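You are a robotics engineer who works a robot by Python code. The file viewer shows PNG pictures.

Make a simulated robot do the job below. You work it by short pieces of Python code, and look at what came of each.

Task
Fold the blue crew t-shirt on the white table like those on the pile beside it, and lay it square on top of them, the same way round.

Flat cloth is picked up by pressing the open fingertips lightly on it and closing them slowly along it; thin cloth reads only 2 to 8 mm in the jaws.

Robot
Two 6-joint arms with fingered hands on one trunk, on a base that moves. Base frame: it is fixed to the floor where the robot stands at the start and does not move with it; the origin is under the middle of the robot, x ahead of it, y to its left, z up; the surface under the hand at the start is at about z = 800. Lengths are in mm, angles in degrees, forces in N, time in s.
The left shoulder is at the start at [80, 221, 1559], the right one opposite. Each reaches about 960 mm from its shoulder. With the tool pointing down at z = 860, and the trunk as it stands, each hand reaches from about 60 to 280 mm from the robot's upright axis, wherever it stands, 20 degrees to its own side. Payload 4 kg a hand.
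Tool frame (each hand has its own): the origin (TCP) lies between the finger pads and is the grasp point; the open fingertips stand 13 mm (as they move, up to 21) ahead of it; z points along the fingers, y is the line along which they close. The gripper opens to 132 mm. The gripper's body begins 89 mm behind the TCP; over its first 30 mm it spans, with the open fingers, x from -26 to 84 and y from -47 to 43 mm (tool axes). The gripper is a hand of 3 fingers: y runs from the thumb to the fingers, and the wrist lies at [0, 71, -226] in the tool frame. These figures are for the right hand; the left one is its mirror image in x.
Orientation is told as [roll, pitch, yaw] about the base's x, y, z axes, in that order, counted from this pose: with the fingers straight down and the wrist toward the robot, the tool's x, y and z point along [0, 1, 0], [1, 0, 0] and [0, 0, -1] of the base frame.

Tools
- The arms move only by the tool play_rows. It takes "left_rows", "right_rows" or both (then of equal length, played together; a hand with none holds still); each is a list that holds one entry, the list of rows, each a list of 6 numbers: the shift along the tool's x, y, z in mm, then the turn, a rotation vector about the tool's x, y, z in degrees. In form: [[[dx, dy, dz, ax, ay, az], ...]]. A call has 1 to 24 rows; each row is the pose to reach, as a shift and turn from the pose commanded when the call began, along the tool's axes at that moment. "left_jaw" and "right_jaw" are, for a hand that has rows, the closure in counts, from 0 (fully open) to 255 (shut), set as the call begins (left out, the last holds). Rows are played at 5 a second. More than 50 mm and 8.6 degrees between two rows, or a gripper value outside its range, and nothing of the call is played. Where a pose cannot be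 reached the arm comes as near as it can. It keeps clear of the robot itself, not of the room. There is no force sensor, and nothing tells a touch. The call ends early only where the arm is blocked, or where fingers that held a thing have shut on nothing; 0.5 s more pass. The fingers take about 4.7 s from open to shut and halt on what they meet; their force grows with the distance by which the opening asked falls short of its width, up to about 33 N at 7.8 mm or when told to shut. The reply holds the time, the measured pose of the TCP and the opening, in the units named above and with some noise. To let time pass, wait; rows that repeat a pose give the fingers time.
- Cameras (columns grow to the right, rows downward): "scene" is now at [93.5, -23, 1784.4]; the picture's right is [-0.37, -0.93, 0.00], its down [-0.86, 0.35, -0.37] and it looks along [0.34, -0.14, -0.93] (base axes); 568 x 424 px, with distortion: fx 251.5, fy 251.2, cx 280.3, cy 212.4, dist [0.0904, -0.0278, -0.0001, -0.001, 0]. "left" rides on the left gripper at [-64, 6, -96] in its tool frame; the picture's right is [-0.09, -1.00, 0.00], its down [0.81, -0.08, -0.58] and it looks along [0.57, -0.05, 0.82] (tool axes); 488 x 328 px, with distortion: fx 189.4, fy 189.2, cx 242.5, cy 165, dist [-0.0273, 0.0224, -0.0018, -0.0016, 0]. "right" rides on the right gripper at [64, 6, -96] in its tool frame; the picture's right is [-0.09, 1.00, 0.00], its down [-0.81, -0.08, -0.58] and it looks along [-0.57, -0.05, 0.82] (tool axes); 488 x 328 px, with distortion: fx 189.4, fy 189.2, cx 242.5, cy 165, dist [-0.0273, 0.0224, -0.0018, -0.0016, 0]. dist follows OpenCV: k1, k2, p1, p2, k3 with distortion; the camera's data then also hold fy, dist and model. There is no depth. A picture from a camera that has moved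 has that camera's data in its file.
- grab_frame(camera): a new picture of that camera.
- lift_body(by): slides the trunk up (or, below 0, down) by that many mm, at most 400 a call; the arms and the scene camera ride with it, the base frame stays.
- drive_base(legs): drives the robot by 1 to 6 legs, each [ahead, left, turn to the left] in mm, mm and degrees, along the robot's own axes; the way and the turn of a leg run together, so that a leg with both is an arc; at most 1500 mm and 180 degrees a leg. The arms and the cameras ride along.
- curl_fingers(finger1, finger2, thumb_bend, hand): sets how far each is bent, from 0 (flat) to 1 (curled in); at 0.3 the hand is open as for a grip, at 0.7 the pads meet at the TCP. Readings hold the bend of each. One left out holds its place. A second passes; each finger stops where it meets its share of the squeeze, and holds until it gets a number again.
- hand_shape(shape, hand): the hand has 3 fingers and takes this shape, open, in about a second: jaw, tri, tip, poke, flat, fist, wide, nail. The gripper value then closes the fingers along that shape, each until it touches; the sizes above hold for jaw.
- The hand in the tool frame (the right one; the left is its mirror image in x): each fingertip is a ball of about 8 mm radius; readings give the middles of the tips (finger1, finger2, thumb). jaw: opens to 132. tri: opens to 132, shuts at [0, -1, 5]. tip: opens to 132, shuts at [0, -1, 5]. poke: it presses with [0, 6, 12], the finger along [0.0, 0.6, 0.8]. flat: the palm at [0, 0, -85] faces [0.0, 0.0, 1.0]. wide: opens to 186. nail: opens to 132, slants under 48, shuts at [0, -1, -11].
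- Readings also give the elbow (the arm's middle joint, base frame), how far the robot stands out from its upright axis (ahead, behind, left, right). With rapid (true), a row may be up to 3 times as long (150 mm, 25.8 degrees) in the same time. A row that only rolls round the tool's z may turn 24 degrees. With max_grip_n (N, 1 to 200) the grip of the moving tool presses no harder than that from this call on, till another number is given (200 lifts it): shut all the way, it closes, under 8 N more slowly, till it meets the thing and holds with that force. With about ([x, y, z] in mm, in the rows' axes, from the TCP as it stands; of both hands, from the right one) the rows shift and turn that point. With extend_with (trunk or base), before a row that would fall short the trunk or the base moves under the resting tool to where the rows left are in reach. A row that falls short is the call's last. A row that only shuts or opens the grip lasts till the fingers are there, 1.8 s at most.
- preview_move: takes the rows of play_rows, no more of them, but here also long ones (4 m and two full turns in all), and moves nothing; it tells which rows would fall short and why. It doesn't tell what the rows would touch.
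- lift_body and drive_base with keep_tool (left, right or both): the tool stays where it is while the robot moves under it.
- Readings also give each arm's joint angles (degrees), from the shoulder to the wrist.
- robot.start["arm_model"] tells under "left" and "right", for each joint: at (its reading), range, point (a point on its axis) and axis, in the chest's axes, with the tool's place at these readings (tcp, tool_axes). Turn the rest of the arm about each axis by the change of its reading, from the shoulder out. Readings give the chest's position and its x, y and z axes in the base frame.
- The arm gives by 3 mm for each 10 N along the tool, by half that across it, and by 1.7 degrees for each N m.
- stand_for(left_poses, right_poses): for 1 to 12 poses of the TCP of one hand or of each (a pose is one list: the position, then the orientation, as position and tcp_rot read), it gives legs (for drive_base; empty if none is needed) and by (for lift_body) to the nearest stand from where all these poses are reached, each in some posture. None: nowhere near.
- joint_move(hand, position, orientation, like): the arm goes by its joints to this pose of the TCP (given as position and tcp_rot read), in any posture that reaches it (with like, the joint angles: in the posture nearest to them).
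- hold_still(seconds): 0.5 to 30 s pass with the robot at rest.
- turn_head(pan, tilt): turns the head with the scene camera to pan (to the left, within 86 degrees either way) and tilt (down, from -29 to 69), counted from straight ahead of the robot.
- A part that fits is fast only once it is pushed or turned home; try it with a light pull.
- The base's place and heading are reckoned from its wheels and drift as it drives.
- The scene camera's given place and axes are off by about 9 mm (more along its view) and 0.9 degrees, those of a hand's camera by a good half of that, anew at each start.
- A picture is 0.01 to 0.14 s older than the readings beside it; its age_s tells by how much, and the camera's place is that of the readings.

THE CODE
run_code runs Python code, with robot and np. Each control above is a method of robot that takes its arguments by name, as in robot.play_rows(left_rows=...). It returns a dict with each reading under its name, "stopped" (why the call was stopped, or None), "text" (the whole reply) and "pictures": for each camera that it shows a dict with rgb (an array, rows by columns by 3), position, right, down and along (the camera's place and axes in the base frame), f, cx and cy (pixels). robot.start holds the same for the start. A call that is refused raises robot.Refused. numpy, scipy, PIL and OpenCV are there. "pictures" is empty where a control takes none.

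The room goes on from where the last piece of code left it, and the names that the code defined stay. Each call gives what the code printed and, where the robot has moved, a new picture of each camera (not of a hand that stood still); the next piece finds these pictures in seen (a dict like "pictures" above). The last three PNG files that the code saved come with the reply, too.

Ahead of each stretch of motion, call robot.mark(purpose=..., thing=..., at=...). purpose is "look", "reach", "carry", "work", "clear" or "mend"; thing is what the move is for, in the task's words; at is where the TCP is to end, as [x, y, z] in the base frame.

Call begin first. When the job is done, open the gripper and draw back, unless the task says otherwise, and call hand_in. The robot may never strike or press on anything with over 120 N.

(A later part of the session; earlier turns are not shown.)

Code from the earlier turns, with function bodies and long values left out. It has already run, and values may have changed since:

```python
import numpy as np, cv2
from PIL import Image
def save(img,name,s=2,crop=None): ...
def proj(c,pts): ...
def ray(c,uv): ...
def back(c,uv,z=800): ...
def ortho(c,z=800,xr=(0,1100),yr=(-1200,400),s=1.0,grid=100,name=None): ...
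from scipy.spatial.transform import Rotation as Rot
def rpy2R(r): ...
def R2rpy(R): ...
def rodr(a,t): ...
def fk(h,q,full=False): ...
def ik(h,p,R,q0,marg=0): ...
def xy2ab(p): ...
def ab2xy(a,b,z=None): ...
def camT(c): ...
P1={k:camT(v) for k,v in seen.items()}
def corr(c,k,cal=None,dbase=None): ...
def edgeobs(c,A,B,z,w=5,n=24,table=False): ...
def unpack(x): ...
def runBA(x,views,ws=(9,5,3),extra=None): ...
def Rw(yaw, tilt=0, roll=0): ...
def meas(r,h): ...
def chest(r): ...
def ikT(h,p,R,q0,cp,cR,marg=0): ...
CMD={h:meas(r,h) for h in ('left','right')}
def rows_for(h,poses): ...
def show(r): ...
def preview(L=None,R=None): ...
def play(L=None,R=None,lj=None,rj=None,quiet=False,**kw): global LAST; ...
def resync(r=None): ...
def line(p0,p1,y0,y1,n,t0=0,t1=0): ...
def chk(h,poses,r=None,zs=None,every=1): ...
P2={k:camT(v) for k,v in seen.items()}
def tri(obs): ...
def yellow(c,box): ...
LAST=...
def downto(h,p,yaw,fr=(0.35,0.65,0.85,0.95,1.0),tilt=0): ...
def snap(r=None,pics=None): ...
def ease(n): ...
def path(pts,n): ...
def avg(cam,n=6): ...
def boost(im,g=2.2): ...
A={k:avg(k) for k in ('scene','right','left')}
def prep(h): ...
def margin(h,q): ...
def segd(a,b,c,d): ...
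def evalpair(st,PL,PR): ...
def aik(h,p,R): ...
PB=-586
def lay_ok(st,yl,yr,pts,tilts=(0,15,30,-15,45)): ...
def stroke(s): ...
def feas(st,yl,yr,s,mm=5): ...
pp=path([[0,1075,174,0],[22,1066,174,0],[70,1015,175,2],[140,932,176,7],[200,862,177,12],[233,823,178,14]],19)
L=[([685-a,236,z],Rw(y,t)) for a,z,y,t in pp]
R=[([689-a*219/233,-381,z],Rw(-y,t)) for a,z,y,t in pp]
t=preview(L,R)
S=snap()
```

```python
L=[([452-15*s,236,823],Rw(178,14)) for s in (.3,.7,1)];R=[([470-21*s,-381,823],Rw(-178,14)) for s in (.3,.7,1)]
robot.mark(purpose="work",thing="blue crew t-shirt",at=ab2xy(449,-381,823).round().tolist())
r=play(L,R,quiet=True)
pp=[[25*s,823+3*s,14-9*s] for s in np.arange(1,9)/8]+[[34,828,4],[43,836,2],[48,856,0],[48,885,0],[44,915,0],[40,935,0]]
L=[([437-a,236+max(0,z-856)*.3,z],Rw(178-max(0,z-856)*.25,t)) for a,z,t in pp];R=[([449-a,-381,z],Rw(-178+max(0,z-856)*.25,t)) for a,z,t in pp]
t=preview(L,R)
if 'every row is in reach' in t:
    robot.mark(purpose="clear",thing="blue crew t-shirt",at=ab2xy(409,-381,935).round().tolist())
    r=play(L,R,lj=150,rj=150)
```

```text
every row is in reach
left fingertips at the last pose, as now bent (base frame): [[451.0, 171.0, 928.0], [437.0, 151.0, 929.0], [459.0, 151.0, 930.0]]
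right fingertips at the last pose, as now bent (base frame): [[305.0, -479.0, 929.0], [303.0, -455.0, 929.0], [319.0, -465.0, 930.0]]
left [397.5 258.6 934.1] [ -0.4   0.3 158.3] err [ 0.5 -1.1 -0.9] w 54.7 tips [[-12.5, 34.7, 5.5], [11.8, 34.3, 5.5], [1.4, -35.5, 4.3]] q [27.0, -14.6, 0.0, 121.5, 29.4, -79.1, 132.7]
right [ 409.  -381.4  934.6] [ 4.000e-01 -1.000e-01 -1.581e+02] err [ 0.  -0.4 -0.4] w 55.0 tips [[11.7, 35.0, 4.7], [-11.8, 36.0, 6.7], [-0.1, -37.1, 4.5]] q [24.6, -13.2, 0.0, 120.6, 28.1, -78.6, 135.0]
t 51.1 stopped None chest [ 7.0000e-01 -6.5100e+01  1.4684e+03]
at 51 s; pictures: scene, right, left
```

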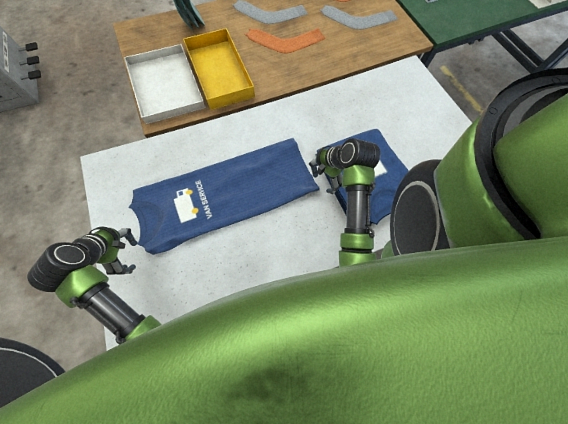

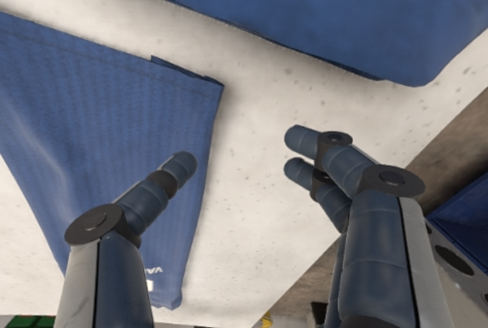

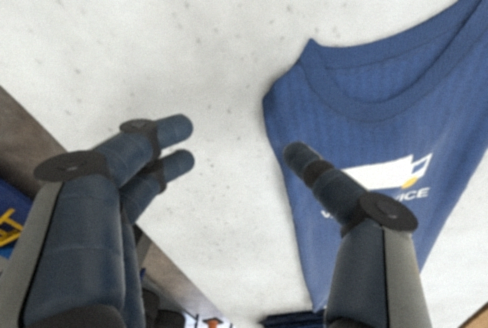

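```python
S=snap();S5=S
ortho(dict(S['scene'],rgb=boost(S['scene']['rgb'],1.2)),z=808,name='o1.png',yr=(-750,400),xr=(200,850),s=1.4,grid=50)
save(np.vstack([np.hstack([A['left']['rgb'],A['right']['rgb']]),np.hstack([P2['left']['rgb'],P1['left']['rgb']])]),'r.png',1.8)
save(np.vstack([S['left']['rgb'],S['right']['rgb']]),'s.png',2.2)
```

```text
at 51 s; pictures: o1.png, r.png, s.png
```

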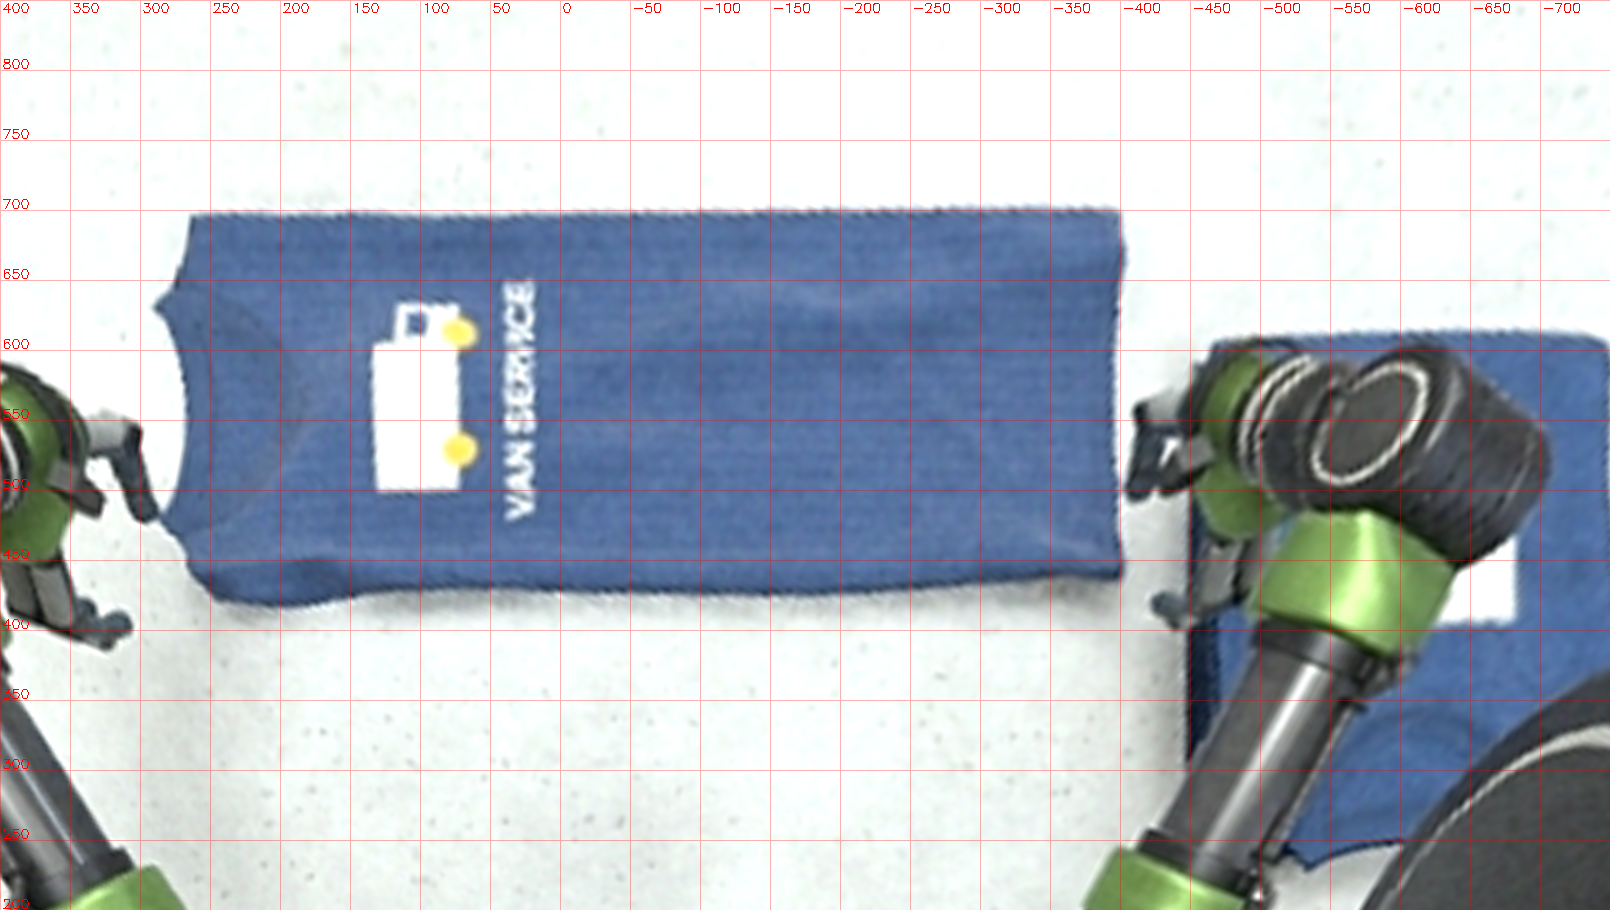

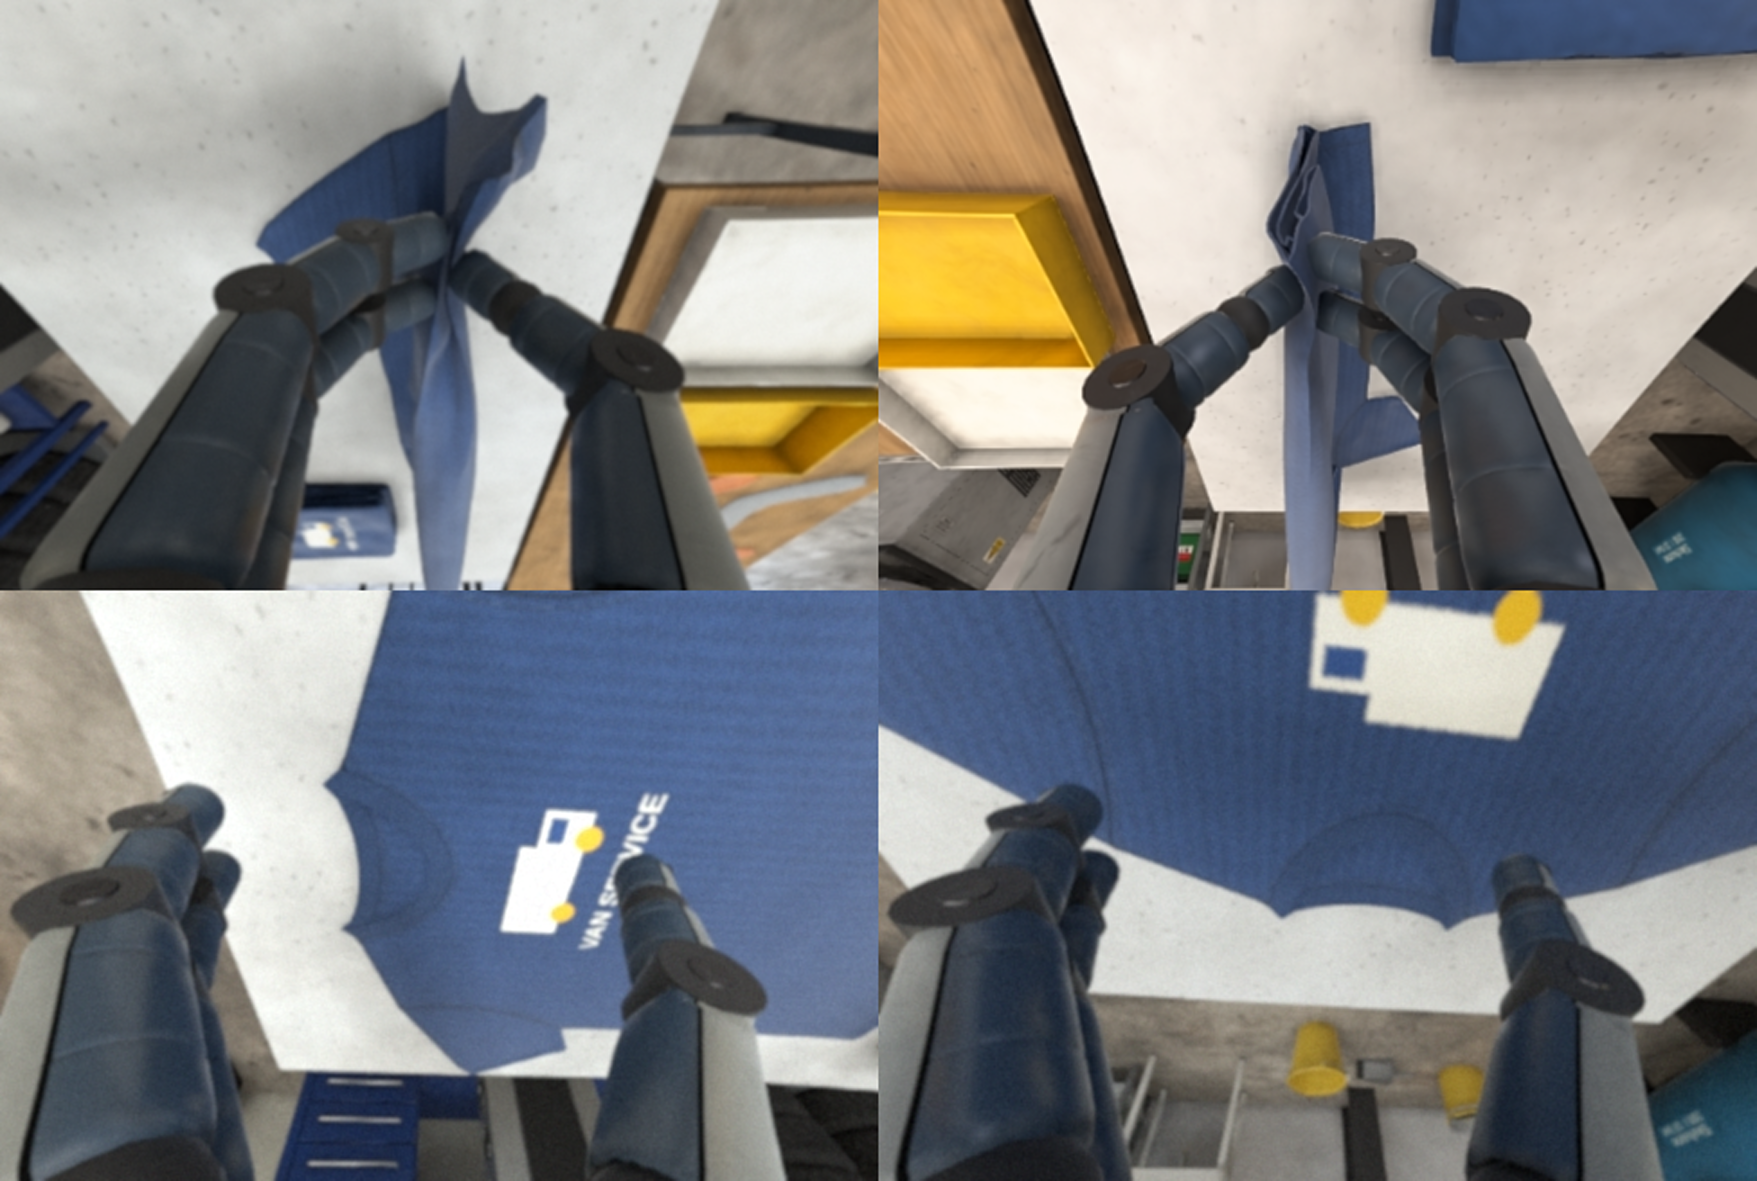

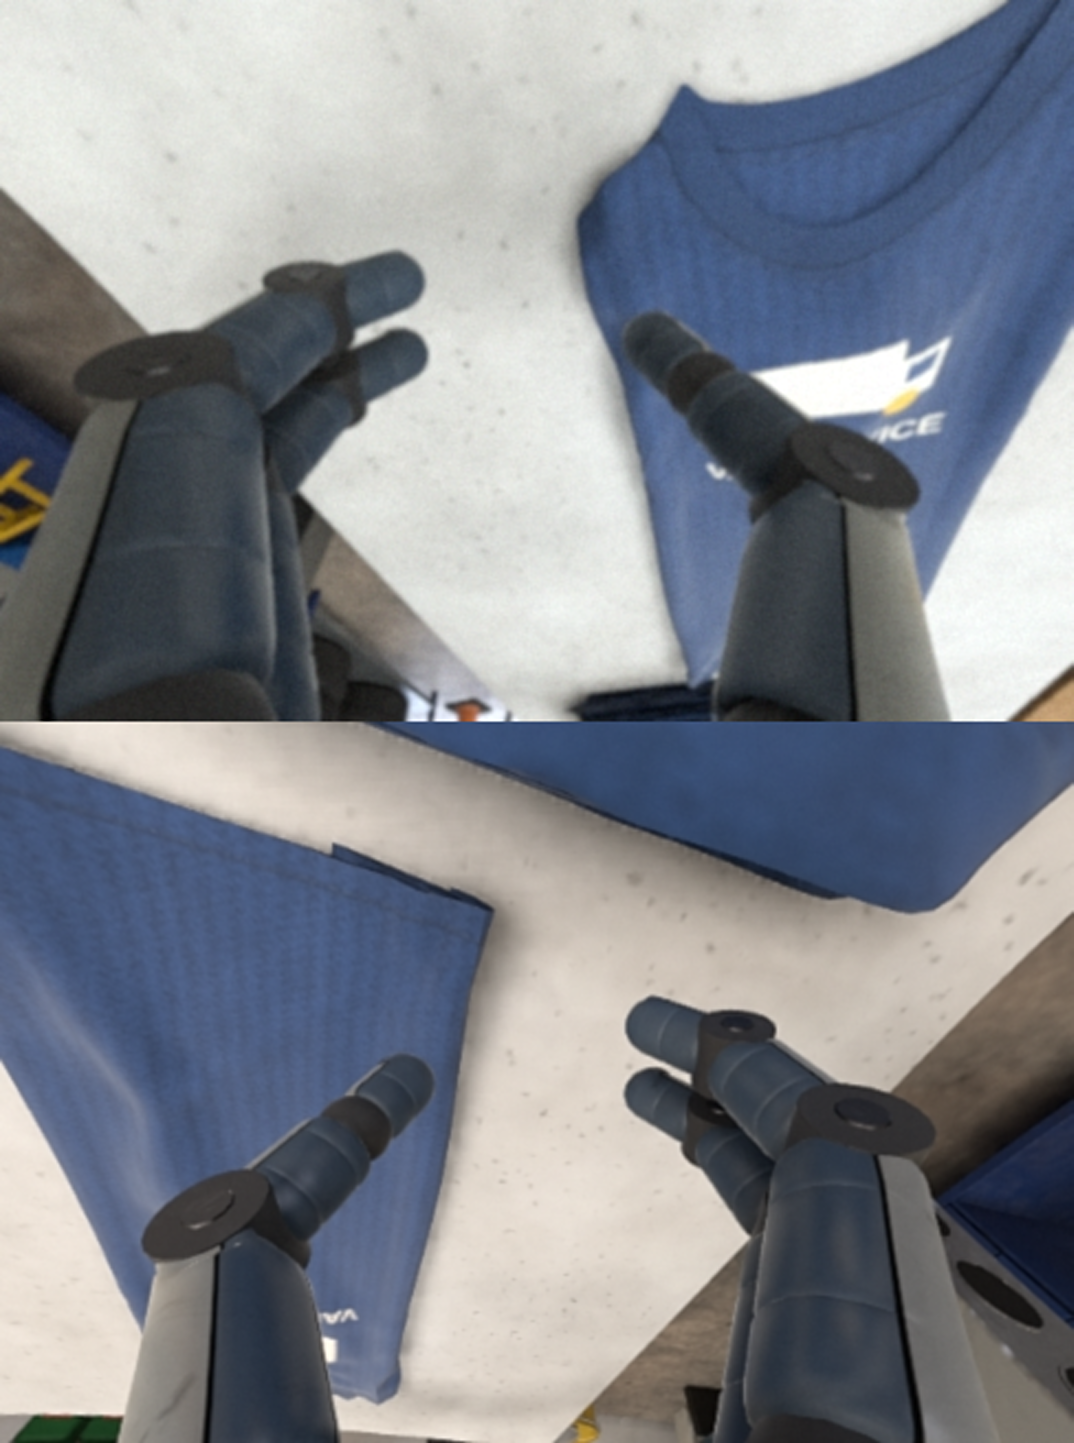

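```python
ims=[]
for c in (S['left'],S['right'],A['right'],A['left'],corr(P1['left'],'left'),corr(P2['right'],'right')):
    ims.append(ortho(dict(c,rgb=boost(c['rgb'],1.4)),z=0,yr=(-2500,2000),xr=(-2000,500),s=0.2,grid=500))
Image.fromarray(np.vstack([np.hstack(ims[0:2]),np.hstack(ims[2:4]),np.hstack(ims[4:6])])).save('o2.png')
```

```text
at 51 s; pictures: o2.png
```

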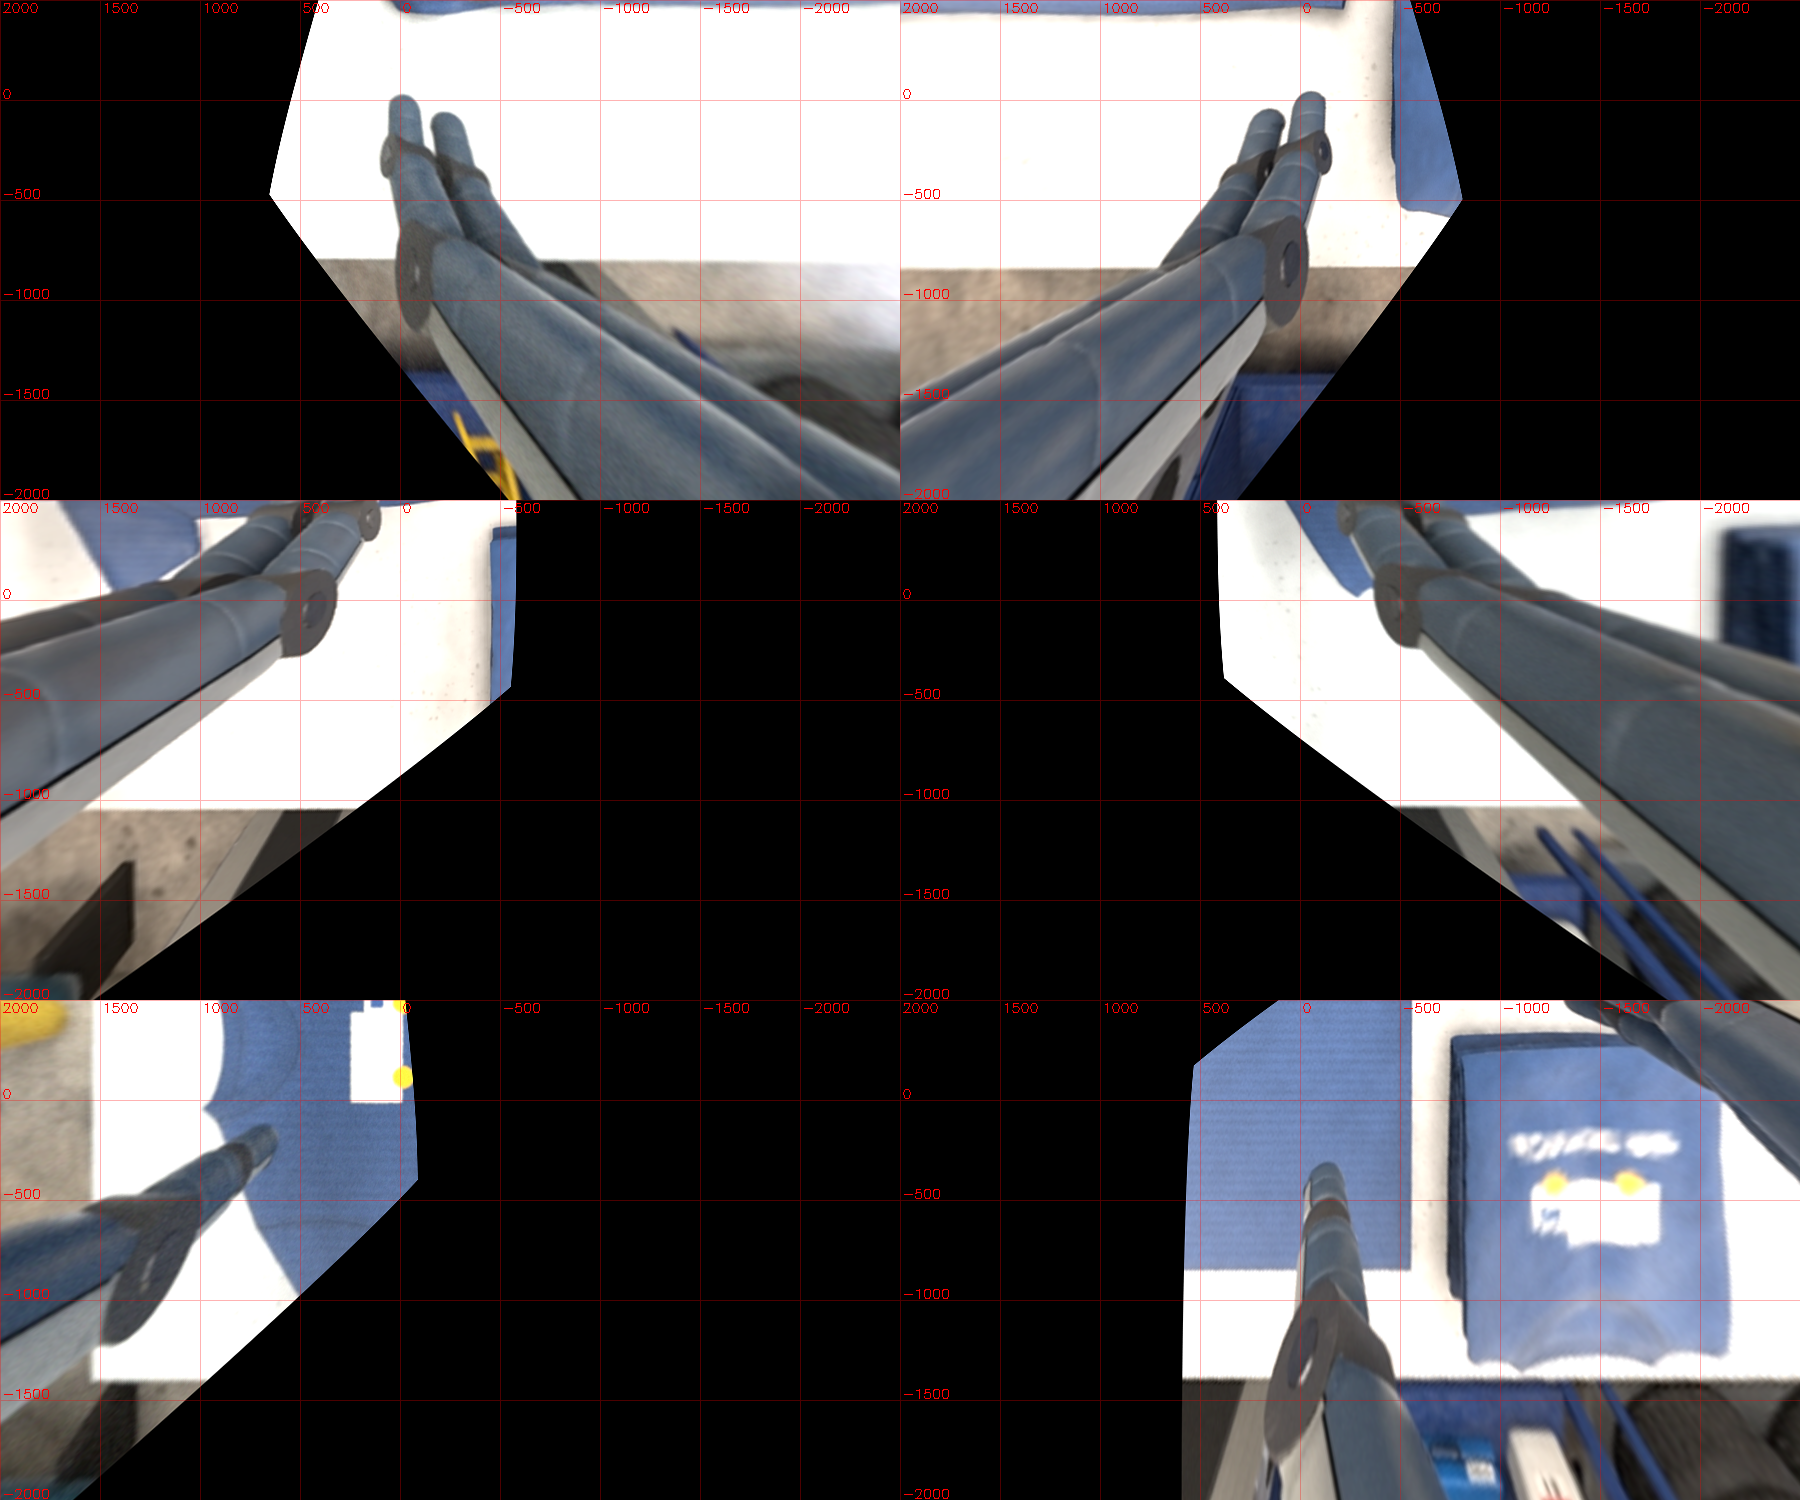

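```python
def ok7(q): return q is not None and q[0][5]>0 and q[1][5]<0
out=[]
for hd in (-20,-25,-30,-35,-40):
  for b in (-15,20,55,90,125):
    for zs in (1440,1470,1500):
        m,cl,q=evalpair((2,b,hd,zs),([674,-70,818],Rw(90)),([450,-70,818],Rw(90)))
        if m>8 and cl>20:
            l=[evalpair((2,b,hd,1582),([674,-70,z],Rw(90)),([450,-70,z],Rw(90)))[:2] for z in (930,1050,1150,1235)]
            out.append((round(cl),hd,b,zs,round(m),[(round(a_),round(b_)) for a_,b_ in l]))
out.sort(key=lambda o:-o[0])
for o in out[:25]:print(o)
print('place')
out=[]
for hd in (0,5,10,15,20):
  for b in (-620,-660,-700,-750,-800):
    for a in (-200,-170,-140):
      for yl in (170,):
        res=[]
        for s_,zs in ((0,1582),(.3,1582),(.6,1582),(.6,1440),(1,1440)):
            aa,z=stroke(s_);m,cl,q=evalpair((a,b,hd,zs),([aa,PB+112,z],Rw(yl)),([aa,PB-112,z],Rw(180)))
            res.append((round(m) if ok7(q) else -99,round(cl)))
        out.append((min(r_[0] for r_ in res),hd,b,a,res))
out.sort(key=lambda o:-o[0])
for o in out[:16]:print(o)
```

```text
(46, -30, 125, 1470, 8, [(8, 46), (8, 14), (-3, 24), (-11, 43)])
(41, -40, 125, 1500, 12, [(24, 26), (12, 8), (1, 25), (-7, 48)])
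(40, -25, 125, 1440, 10, [(-99, 0), (7, 16), (-4, 23), (-12, 40)])
(37, -35, 90, 1500, 15, [(25, 21), (8, 1), (-3, 18), (-11, 43)])
(35, -30, 55, 1500, 13, [(22, 16), (5, -8), (-6, 12), (-14, 37)])
(34, -25, 20, 1500, 9, [(19, 12), (1, -18), (-10, 4), (-18, 30)])
(34, -35, 125, 1470, 20, [(20, 34), (10, 11), (-1, 25), (-9, 46)])
(30, -30, 125, 1440, 20, [(8, 46), (8, 14), (-3, 24), (-11, 43)])
(29, -30, 90, 1470, 19, [(19, 29), (6, 3), (-5, 18), (-13, 41)])
(26, -25, 55, 1470, 16, [(16, 26), (3, -5), (-8, 10), (-16, 34)])
(26, -40, 125, 1470, 24, [(24, 26), (12, 8), (1, 25), (-7, 48)])
(24, -20, 20, 1470, 13, [(13, 24), (0, -15), (-12, 2), (-19, 27)])
(24, -25, 90, 1440, 16, [(6, 43), (5, 6), (-6, 16), (-14, 37)])
(23, -35, 55, 1500, 12, [(24, 8), (7, -11), (-5, 12), (-12, 38)])
(22, -35, 125, 1440, 22, [(20, 34), (10, 11), (-1, 25), (-9, 46)])
(21, -30, 20, 1500, 15, [(21, 4), (3, -21), (-8, 6), (-16, 32)])
(21, -35, 90, 1470, 25, [(25, 21), (8, 1), (-3, 18), (-11, 43)])
(20, -25, -15, 1500, 16, [(18, 0), (0, -31), (-11, -2), (-19, 25)])
place
(5, 10, -750, -140, [(5, 134), (8, 134), (11, 134), (7, 134), (14, 134)])
(5, 10, -800, -140, [(5, 132), (15, 132), (18, 134), (12, 134), (15, 134)])
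(3, 15, -750, -140, [(4, 134), (8, 134), (11, 134), (6, 134), (3, 134)])
(2, 5, -750, -140, [(2, 134), (9, 134), (12, 134), (7, 134), (13, 134)])
(1, 5, -800, -140, [(5, 130), (16, 131), (19, 133), (12, 134), (1, 134)])
(0, 5, -700, -170, [(0, 134), (2, 134), (5, 134), (2, 134), (9, 134)])
(0, 5, -700, -140, [(0, 134), (2, 134), (5, 134), (2, 134), (7, 134)])
(-1, 0, -750, -140, [(-1, 134), (10, 134), (13, 134), (8, 134), (5, 134)])
(-1, 10, -700, -140, [(-1, 134), (2, 134), (5, 134), (1, 134), (7, 134)])
(-1, 15, -700, -140, [(-1, 134), (2, 134), (4, 134), (1, 134), (6, 134)])
(-2, 0, -700, -140, [(-2, 134), (3, 134), (6, 134), (2, 134), (7, 134)])
(-5, 0, -660, -170, [(-5, 134), (-2, 134), (0, 134), (-2, 134), (3, 134)])
(-5, 0, -660, -140, [(-5, 134), (-3, 134), (0, 134), (-2, 134), (2, 134)])
(-5, 5, -660, -170, [(-5, 134), (-3, 134), (0, 134), (-2, 134), (3, 134)])
(-6, 5, -660, -140, [(-6, 134), (-3, 134), (-1, 134), (-3, 134), (2, 134)])
(-6, 10, -660, -140, [(-6, 134), (-4, 134), (-1, 134), (-3, 134), (2, 134)])
at 51 s; pictures: none, as the robot has not moved
```

```python
def pair(c,z,phi,half=112,dl=0,tl=0,tr=0):
    u=np.array([np.cos(np.radians(phi)),np.sin(np.radians(phi))])
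    Rz=Rot.from_euler('z',phi-90,degrees=True).as_matrix()
    return ([*(np.array(c)+half*u),z],Rz@Rw(180+dl,tl)),([*(np.array(c)-half*u),z],Rz@Rw(180,tr))
for st in ((2,110,-35),(2,90,-35),(2,120,-38)):
    print(st,[(zs,)+tuple(np.round(evalpair(st+(zs,),*pair((562,-70),818,0))[:2])) for zs in (1468,1485,1500)])
    Rb=Rot.from_euler('z',st[2],degrees=True).as_matrix()[:2,:2];ce=np.array(st[:2])+Rb@[430,125];pe=80+st[2]
    for t_ in (0,.2,.4,.6,.8,1):
        c_=np.array([562,-70])+(ce-[562,-70])*t_**2.2
        m,cl,q=evalpair(st+(1582,),*pair(c_,932+t_*313,pe*t_**1.5,dl=-10*t_));print('  ',t_,c_.round(),round(m),round(cl),q)
```

```text
(2, 110, -35) [(1468, np.float64(24.0), np.float64(27.0)), (1485, np.float64(17.0), np.float64(36.0)), (1500, np.float64(10.0), np.float64(47.0))]
   0 [562. -70.] 24 27 [[8, 30, 46, 40, -62, 102], [-48, 26, 53, -39, -89, -73]]
   0.2 [558. -69.] 19 21 [[8, 25, 65, 36, -72, 113], [-47, 21, 70, -40, -96, -85]]
   0.4 [544. -65.] 15 44 [[9, 20, 83, 33, -80, 124], [-46, 18, 86, -41, -100, -99]]
   0.6 [518. -58.] 12 80 [[9, 15, 101, 29, -88, 137], [-45, 15, 101, -40, -103, -115]]
   0.8 [479. -48.] 9 114 [[9, 10, 119, 25, -96, 150], [-44, 13, 115, -38, -106, -131]]
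   1 [426. -34.] 4 134 [[7, 6, 138, 18, -107, 164], [-43, 13, 129, -33, -111, -148]]
(2, 90, -35) [(1468, np.float64(25.0), np.float64(20.0)), (1485, np.float64(22.0), np.float64(28.0)), (1500, np.float64(15.0), np.float64(37.0))]
   0 [562. -70.] 25 20 [[10, 28, 49, 40, -64, 101], [-50, 27, 51, -38, -90, -71]]
   0.2 [558. -70.] 18 15 [[10, 23, 68, 37, -74, 112], [-49, 22, 69, -40, -97, -83]]
   0.4 [544. -68.] 14 39 [[11, 19, 85, 34, -82, 123], [-48, 18, 85, -41, -101, -98]]
   0.6 [518. -65.] 11 76 [[11, 14, 102, 30, -89, 136], [-47, 15, 100, -41, -104, -114]]
   0.8 [479. -60.] 9 112 [[10, 10, 119, 25, -96, 149], [-45, 13, 115, -38, -106, -131]]
   1 [426. -54.] 4 134 [[7, 6, 138, 18, -107, 164], [-43, 13, 129, -33, -111, -148]]
(2, 120, -38) [(1468, np.float64(26.0), np.float64(26.0)), (1485, np.float64(20.0), np.float64(34.0)), (1500, np.float64(14.0), np.float64(43.0))]
   0 [562. -70.] 26 26 [[11, 28, 48, 40, -63, 103], [-49, 28, 50, -39, -87, -74]]
   0.2 [558. -69.] 20 21 [[11, 24, 67, 36, -73, 113], [-48, 23, 68, -40, -95, -86]]
   0.4 [543. -67.] 16 44 [[11, 19, 84, 33, -81, 124], [-47, 19, 84, -41, -99, -100]]
   0.6 [515. -62.] 13 79 [[11, 15, 101, 30, -88, 137], [-46, 16, 99, -40, -102, -115]]
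   0.8 [474. -55.] 9 113 [[10, 10, 119, 25, -96, 150], [-45, 14, 114, -38, -106, -131]]
   1 [418. -46.] 4 134 [[7, 6, 138, 18, -107, 164], [-43, 13, 129, -33, -111, -148]]
at 51 s; pictures: none, as the robot has not moved
```

```python
def leg_to(a,b,hd):
    cp,cR=chest(LAST);h0=np.degrees(np.arctan2(cR[1,0],cR[0,0]));t=np.radians(hd-h0)
    d=Rot.from_euler('z',-(np.radians(h0)+t/2)).as_matrix()[:2,:2]@(np.array([a,b])-cp[:2])/np.sinc(t/2/np.pi)
    return [round(float(d[0]),1),round(float(d[1]),1),round(float(hd-h0),1)]
lg=leg_to(1,118,-35);print(lg)
robot.mark(purpose="reach",thing="blue crew t-shirt",at=ab2xy(450,-70,820).round().tolist())
r=robot.drive_base(legs=[lg]);LAST=r;resync();show(r);print(r['robot x, y, heading'],r['stands out'])
```

```text
[-55.6, 177.5, -35.0]
left [509.9 156.1 933.8] [ -0.4   0.2 123.4] err [0. 0. 0.] w 54.7 tips [[-12.5, 34.7, 5.5], [11.8, 34.3, 5.5], [1.4, -35.5, 4.3]] q [27.0, -14.5, 0.0, 121.5, 29.3, -79.0, 132.9]
right [ 152.  -374.4  934. ] [ 2.000e-01 -1.000e-01  1.667e+02] err [0. 0. 0.] w 55.0 tips [[11.7, 35.0, 4.7], [-11.8, 36.0, 6.7], [-0.1, -37.1, 4.5]] q [24.6, -13.1, 0.0, 120.5, 28.1, -78.7, 135.1]
t 53.4 stopped None chest [-1.1000e+00  1.1890e+02  1.4684e+03]
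[26.5, 117.5, -48.4] [480.0, 290.0, 410.0, 410.0]
at 53 s; pictures: scene, right, left
```

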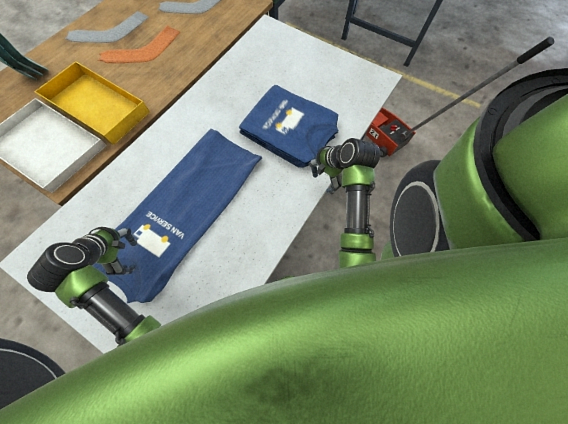

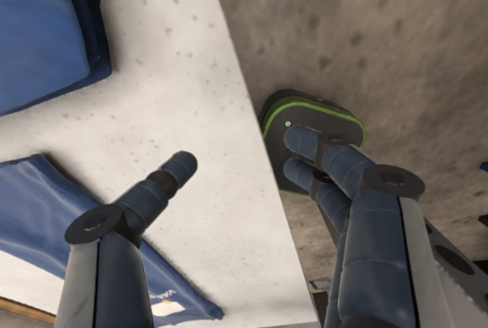

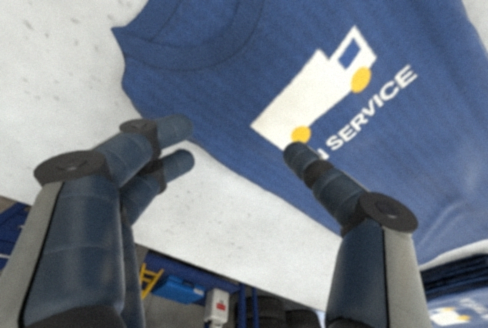

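```python
S=snap();S6=S
ortho(dict(S['scene'],rgb=boost(S['scene']['rgb'],1.2)),z=808,name='o1.png',yr=(-800,500),xr=(100,950),s=1.2,grid=50)
def jpath(h,pose,n,sfun=None,via=None):
    cp,cR=chest(LAST)
    q0=aik(h,cR.T@(CMD[h][0]-cp),cR.T@CMD[h][1])[0];q1=aik(h,cR.T@(np.array(pose[0],float)-cp),cR.T@pose[1])[0]
    def F(q):
        p,R=fk(h,q);U,_,Vt=np.linalg.svd(R);return cR@p+cp,cR@U@Vt
    e0=CMD[h][0]-F(q0)[0];e1=np.array(pose[0])-F(q1)[0];out=[]
    ss=np.arange(1,n+1)/n
    for s in ss:
        u=s if sfun is None else sfun(s)
        q=q0+(q1-q0)*u+(0 if via is None else np.array(via)*np.sin(np.pi*s));p,R=F(q);uu=np.mean(u);out.append((p+e0*(1-uu)+e1*uu,R))
    out[-1]=(np.array(pose[0],float),pose[1]);return out
def report(L,R,every=2):
    cp,cR=chest(LAST);st=(cp[0],cp[1],np.degrees(np.arctan2(cR[1,0],cR[0,0])),cp[2]);pl,pr=CMD['left'],CMD['right']
    for i,(l,r_) in enumerate(zip(L,R)):
        m,cl,q=evalpair(st,l,r_)
        d=[(np.linalg.norm(np.array(a[0])-b[0]),np.degrees(Rot.from_matrix(a[1].T@b[1]).magnitude())) for a,b in ((l,pl),(r_,pr))];pl,pr=l,r_
        if i%every==0 or i==len(L)-1:print(i,np.round(l[0]),np.round(r_[0]),'m',round(m),'cl',round(cl),np.round(d,1).tolist(),q)
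hl,hr=pair((562,-70),875,0)
N=36
L=jpath('left',hl,N,lambda s:np.clip(s*1.15,0,1)**2*(3-2*np.clip(s*1.15,0,1)));R=jpath('right',hr,N)
report(L,R)
```

```text
0 [511. 156. 933.] [ 155. -383.  929.] m 26 cl 275 [[1.0, 0.2], [10.9, 7.9]] [[27, -14, 121, 29, -79, 133], [22, -12, 118, 26, -79, 129]]
2 [516. 152. 930.] [ 166. -401.  921.] m 28 cl 285 [[4.6, 0.5], [11.1, 8.0]] [[26, -13, 119, 30, -79, 133], [18, -10, 115, 23, -80, 117]]
4 [526. 145. 923.] [ 183. -417.  917.] m 31 cl 295 [[7.6, 0.8], [12.2, 8.1]] [[25, -11, 116, 30, -78, 132], [14, -8, 112, 19, -81, 105]]
6 [540. 134. 915.] [ 207. -429.  917.] m 33 cl 305 [[10.1, 1.1], [13.9, 8.1]] [[24, -9, 113, 30, -78, 130], [10, -6, 109, 15, -82, 93]]
8 [556. 121. 906.] [ 237. -436.  918.] m 32 cl 312 [[11.9, 1.3], [15.7, 8.2]] [[23, -6, 108, 31, -77, 129], [7, -4, 106, 11, -83, 81]]
10 [573. 104. 897.] [ 271. -437.  919.] m 31 cl 312 [[13.2, 1.5], [17.5, 8.2]] [[21, -2, 103, 32, -77, 127], [3, -2, 103, 7, -84, 69]]
12 [592.  85. 888.] [ 308. -430.  921.] m 30 cl 312 [[14.0, 1.6], [19.2, 8.2]] [[19, 2, 97, 32, -76, 125], [-1, 0, 100, 4, -85, 57]]
14 [609.  64. 881.] [ 345. -415.  921.] m 29 cl 312 [[14.2, 1.6], [20.6, 8.2]] [[18, 6, 92, 33, -75, 122], [-5, 2, 97, 0, -86, 45]]
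16 [625.  42. 876.] [ 382. -393.  919.] m 28 cl 312 [[14.0, 1.6], [21.6, 8.2]] [[16, 10, 86, 34, -74, 120], [-9, 4, 94, -4, -87, 33]]
18 [639.  19. 873.] [ 415. -364.  916.] m 27 cl 311 [[13.3, 1.5], [22.2, 8.2]] [[14, 14, 80, 35, -73, 118], [-13, 6, 91, -8, -88, 21]]
20 [651.  -4. 871.] [ 443. -330.  911.] m 26 cl 297 [[12.3, 1.4], [22.4, 8.2]] [[12, 17, 74, 35, -73, 116], [-17, 8, 88, -11, -89, 9]]
22 [660. -24. 871.] [ 465. -292.  904.] m 25 cl 257 [[10.9, 1.2], [22.2, 8.2]] [[11, 21, 69, 36, -72, 114], [-21, 10, 85, -15, -90, -3]]
24 [666. -42. 872.] [ 480. -252.  896.] m 24 cl 210 [[9.1, 1.0], [21.5, 8.2]] [[9, 24, 65, 36, -71, 113], [-25, 12, 82, -19, -91, -15]]
26 [671. -56. 873.] [ 487. -212.  887.] m 23 cl 170 [[6.9, 0.8], [20.5, 8.2]] [[8, 26, 62, 37, -71, 111], [-29, 14, 79, -23, -92, -27]]
28 [673. -66. 874.] [ 488. -174.  880.] m 22 cl 135 [[4.3, 0.5], [19.1, 8.1]] [[8, 27, 60, 37, -70, 110], [-33, 16, 76, -26, -93, -39]]
30 [674. -70. 875.] [ 482. -138.  874.] m 21 cl 99 [[1.3, 0.2], [17.6, 8.1]] [[7, 28, 59, 37, -70, 110], [-37, 18, 73, -30, -94, -51]]
32 [674. -70. 875.] [ 471. -108.  872.] m 20 cl 64 [[0.0, 0.0], [16.0, 8.0]] [[7, 28, 59, 37, -70, 110], [-41, 21, 70, -34, -95, -63]]
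34 [674. -70. 875.] [458. -81. 873.] m 19 cl 30 [[0.0, 0.0], [14.5, 7.9]] [[7, 28, 59, 37, -70, 110], [-45, 23, 67, -38, -96, -75]]
35 [674. -70. 875.] [450. -70. 875.] m 18 cl 13 [[0.0, 0.1], [13.9, 7.8]] [[7, 28, 59, 37, -70, 110], [-47, 24, 66, -39, -97, -81]]
at 53 s; pictures: o1.png
```

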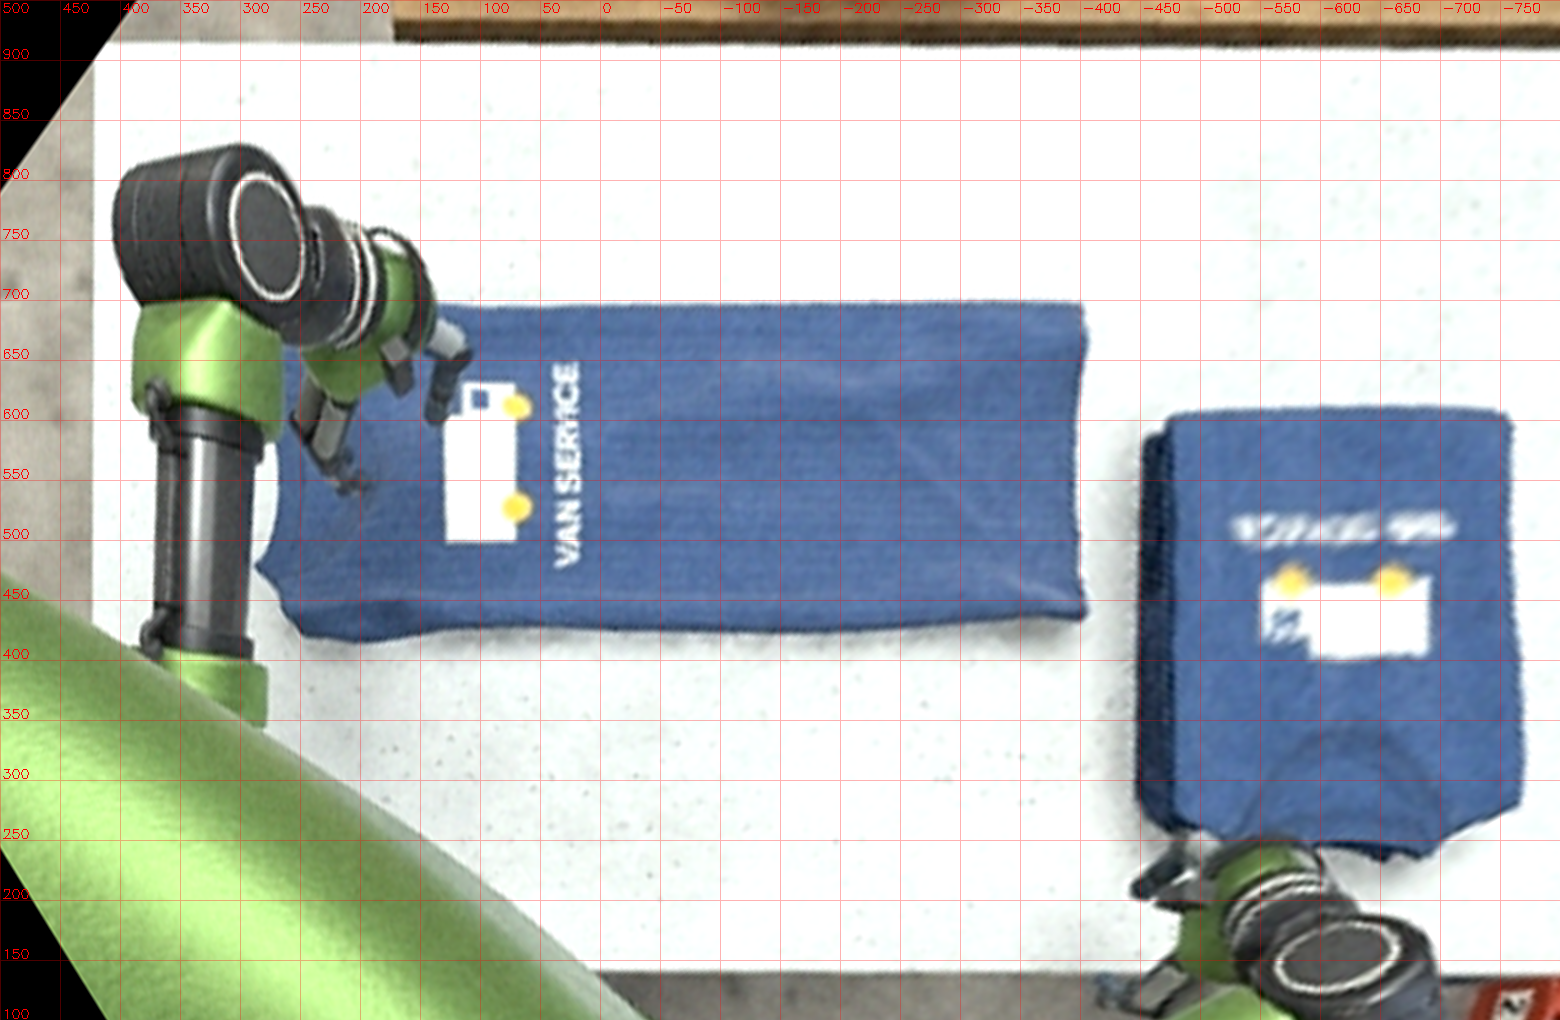

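```python
c=S['scene']
for nm,uv,zz in (('jack near',(397,152),(0,150)),('jack left',(378,112),(0,150)),('jack right',(414,133),(0,150)),('handle foot',(410,131),(150,)),('handle end',(550,41),(500,700,900))):
    print(nm,[back(c,[uv],z)[0].round().tolist() for z in zz])
save(c['rgb'],'s.png',5,crop=(330,20,568,200))
hl,hr=pair((559.5,-70),850,0,half=111.5)
sm=lambda s:np.clip(s,0,1)**2*(3-2*np.clip(s,0,1))
L=jpath('left',hl,N,lambda s:sm(s*1.1));R=jpath('right',hr,N)
L=[(p+[0,0,22*np.sin(np.pi*min(1,(i+1)/N*1.1))],R_) for i,(p,R_) in enumerate(L)]
R=[(p+[0,0,20*np.sin(np.pi*((i+1)/N)**2)],R_) for i,(p,R_) in enumerate(R)]
report(L,R,3)
idx=list(range(1,N,2))
t=preview([L[i] for i in idx],[R[i] for i in idx])
```

```text
jack near [[-77.0, -1427.0, -0.0], [-66.0, -1296.0, 150.0]]
jack left [[218.0, -1704.0, 0.0], [203.0, -1549.0, 150.0]]
jack right [[-114.0, -1661.0, 0.0], [-99.0, -1510.0, 150.0]]
handle foot [[-68.0, -1511.0, 150.0]]
handle end [[-494.0, -2256.0, 500.0], [-403.0, -1869.0, 700.0], [-312.0, -1483.0, 900.0]]
0 [511. 156. 935.] [ 155. -383.  928.] m 26 cl 275 [[1.8, 0.2], [11.2, 7.8]] [[27, -14, 121, 29, -79, 133], [22, -12, 118, 26, -79, 129]]
3 [520. 149. 935.] [ 174. -409.  916.] m 28 cl 290 [[5.3, 0.6], [11.6, 7.9]] [[26, -12, 119, 30, -80, 133], [16, -9, 113, 21, -80, 112]]
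6 [538. 136. 927.] [ 207. -428.  913.] m 32 cl 305 [[9.2, 1.0], [13.7, 8.0]] [[24, -9, 115, 30, -80, 131], [10, -6, 109, 15, -82, 94]]
9 [562. 116. 915.] [ 252. -437.  915.] m 31 cl 312 [[11.9, 1.3], [16.5, 8.1]] [[22, -4, 108, 31, -79, 129], [5, -2, 104, 9, -84, 76]]
12 [588.  90. 902.] [ 306. -429.  918.] m 30 cl 312 [[13.5, 1.5], [19.1, 8.2]] [[20, 1, 101, 32, -78, 126], [-1, 1, 100, 4, -85, 58]]
15 [613.  59. 890.] [ 363. -405.  919.] m 28 cl 312 [[13.8, 1.5], [21.0, 8.2]] [[17, 7, 92, 33, -76, 123], [-7, 4, 96, -2, -87, 40]]
18 [634.  26. 879.] [ 414. -365.  916.] m 26 cl 311 [[13.2, 1.5], [22.1, 8.2]] [[15, 12, 83, 34, -74, 119], [-13, 7, 91, -8, -89, 22]]
21 [651.  -6. 871.] [ 454. -312.  909.] m 24 cl 282 [[11.8, 1.3], [22.3, 8.2]] [[12, 18, 74, 35, -72, 116], [-19, 10, 87, -13, -91, 4]]
24 [662. -34. 864.] [ 479. -252.  897.] m 23 cl 215 [[9.6, 1.1], [21.7, 8.2]] [[10, 22, 66, 36, -71, 113], [-25, 13, 83, -19, -92, -14]]
27 [668. -55. 859.] [ 487. -192.  882.] m 22 cl 156 [[6.8, 0.8], [20.3, 8.2]] [[8, 26, 60, 37, -69, 110], [-31, 15, 78, -24, -93, -32]]
30 [671. -68. 854.] [ 481. -138.  867.] m 21 cl 98 [[3.6, 0.4], [18.2, 8.1]] [[7, 28, 55, 38, -67, 108], [-37, 18, 72, -30, -94, -50]]
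33 [671. -70. 850.] [463. -94. 855.] m 21 cl 48 [[0.0, 0.0], [15.7, 8.1]] [[7, 29, 53, 38, -67, 107], [-43, 22, 66, -36, -94, -67]]
35 [671. -70. 850.] [448. -70. 850.] m 21 cl 19 [[0.0, 0.1], [13.8, 7.9]] [[7, 29, 54, 38, -67, 107], [-47, 24, 61, -39, -94, -78]]
right hand would fall short: row 12, 13, 14, 15, 16, 17, 18 (row 12: joint 6 at its end (1 is at the shoulder); short by 22.0 mm and 168.0 degrees; another posture of the arm reaches the last pose; with extend_with the robot looks for a place from which the rows are in reach)
left fingertips at the last pose, as now bent (base frame): [[656.0, -191.0, 845.0], [633.0, -186.0, 845.0], [628.0, -258.0, 846.0]]
right fingertips at the last pose, as now bent (base frame): [[416.0, -134.0, 845.0], [440.0, -139.0, 844.0], [411.0, -207.0, 846.0]]
at 53 s; pictures: scene, s.png
```

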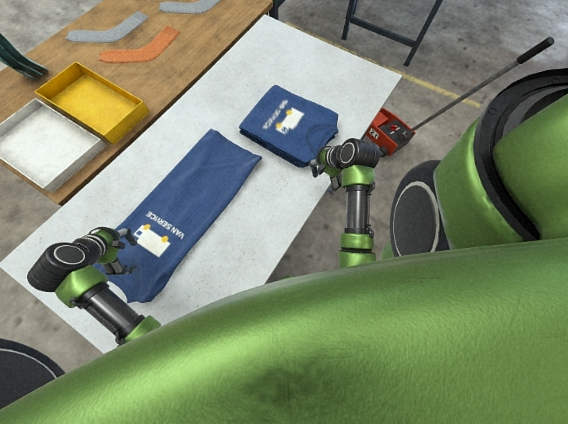

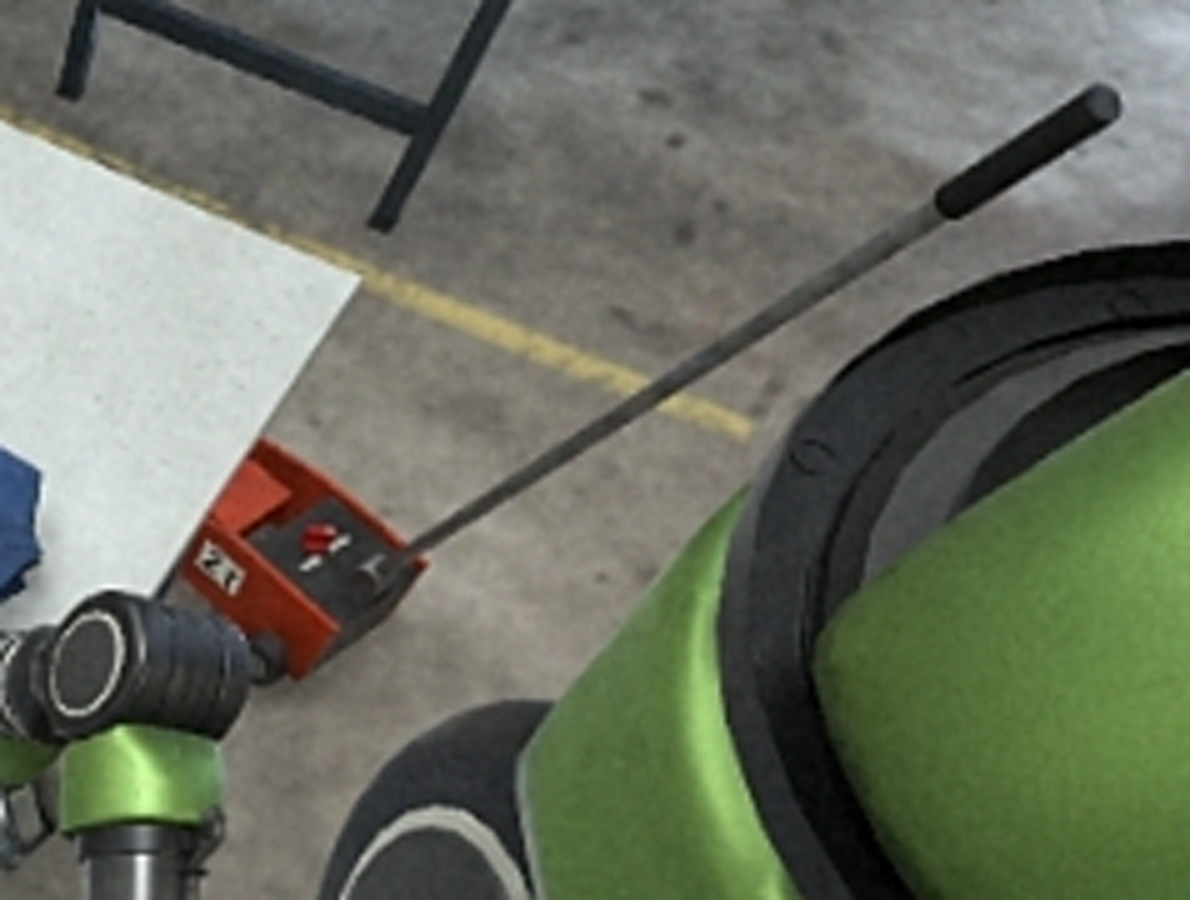

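```python
LL,RR=L,R
t=preview(LL[:18],RR[:18])
if 'every row is in reach' in t:
    robot.mark(purpose="reach",thing="blue crew t-shirt",at=ab2xy(448,-70,820).round().tolist())
    r=play(LL[:18],RR[:18],quiet=True)
    t=preview(LL[18:],RR[18:])
    if 'every row is in reach' in t and not r['stopped']:
        r=play(LL[18:],RR[18:])
    else: show(r)
```

```text
every row is in reach
left fingertips at the last pose, as now bent (base frame): [[631.0, -73.0, 877.0], [607.0, -73.0, 877.0], [620.0, -144.0, 878.0]]
right fingertips at the last pose, as now bent (base frame): [[321.0, -479.0, 943.0], [299.0, -490.0, 943.0], [291.0, -443.0, 887.0]]
every row is in reach
left fingertips at the last pose, as now bent (base frame): [[656.0, -191.0, 845.0], [633.0, -186.0, 845.0], [628.0, -258.0, 846.0]]
right fingertips at the last pose, as now bent (base frame): [[417.0, -134.0, 845.0], [440.0, -139.0, 844.0], [412.0, -207.0, 846.0]]
left [671.2 -69.  849.6] [ 0.3  0.  90.2] err [ 0.2  1.  -0.4] w 54.7 tips [[-12.5, 34.7, 5.5], [11.8, 34.3, 5.5], [1.4, -35.5, 4.3]] q [7.1, 27.4, 0.0, 56.2, 38.1, -67.4, 108.2]
right [449.3 -69.3 850.1] [ 0.   0.1 90. ] err [1.3 0.7 0.1] w 55.0 tips [[11.7, 35.0, 4.7], [-11.8, 36.0, 6.7], [-0.1, -37.1, 4.5]] q [-47.0, 23.1, 0.0, 63.0, -39.3, -94.5, -78.2]
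t 62.9 stopped None chest [   2.3  120.5 1468.5]
at 63 s; pictures: scene, right, left
```

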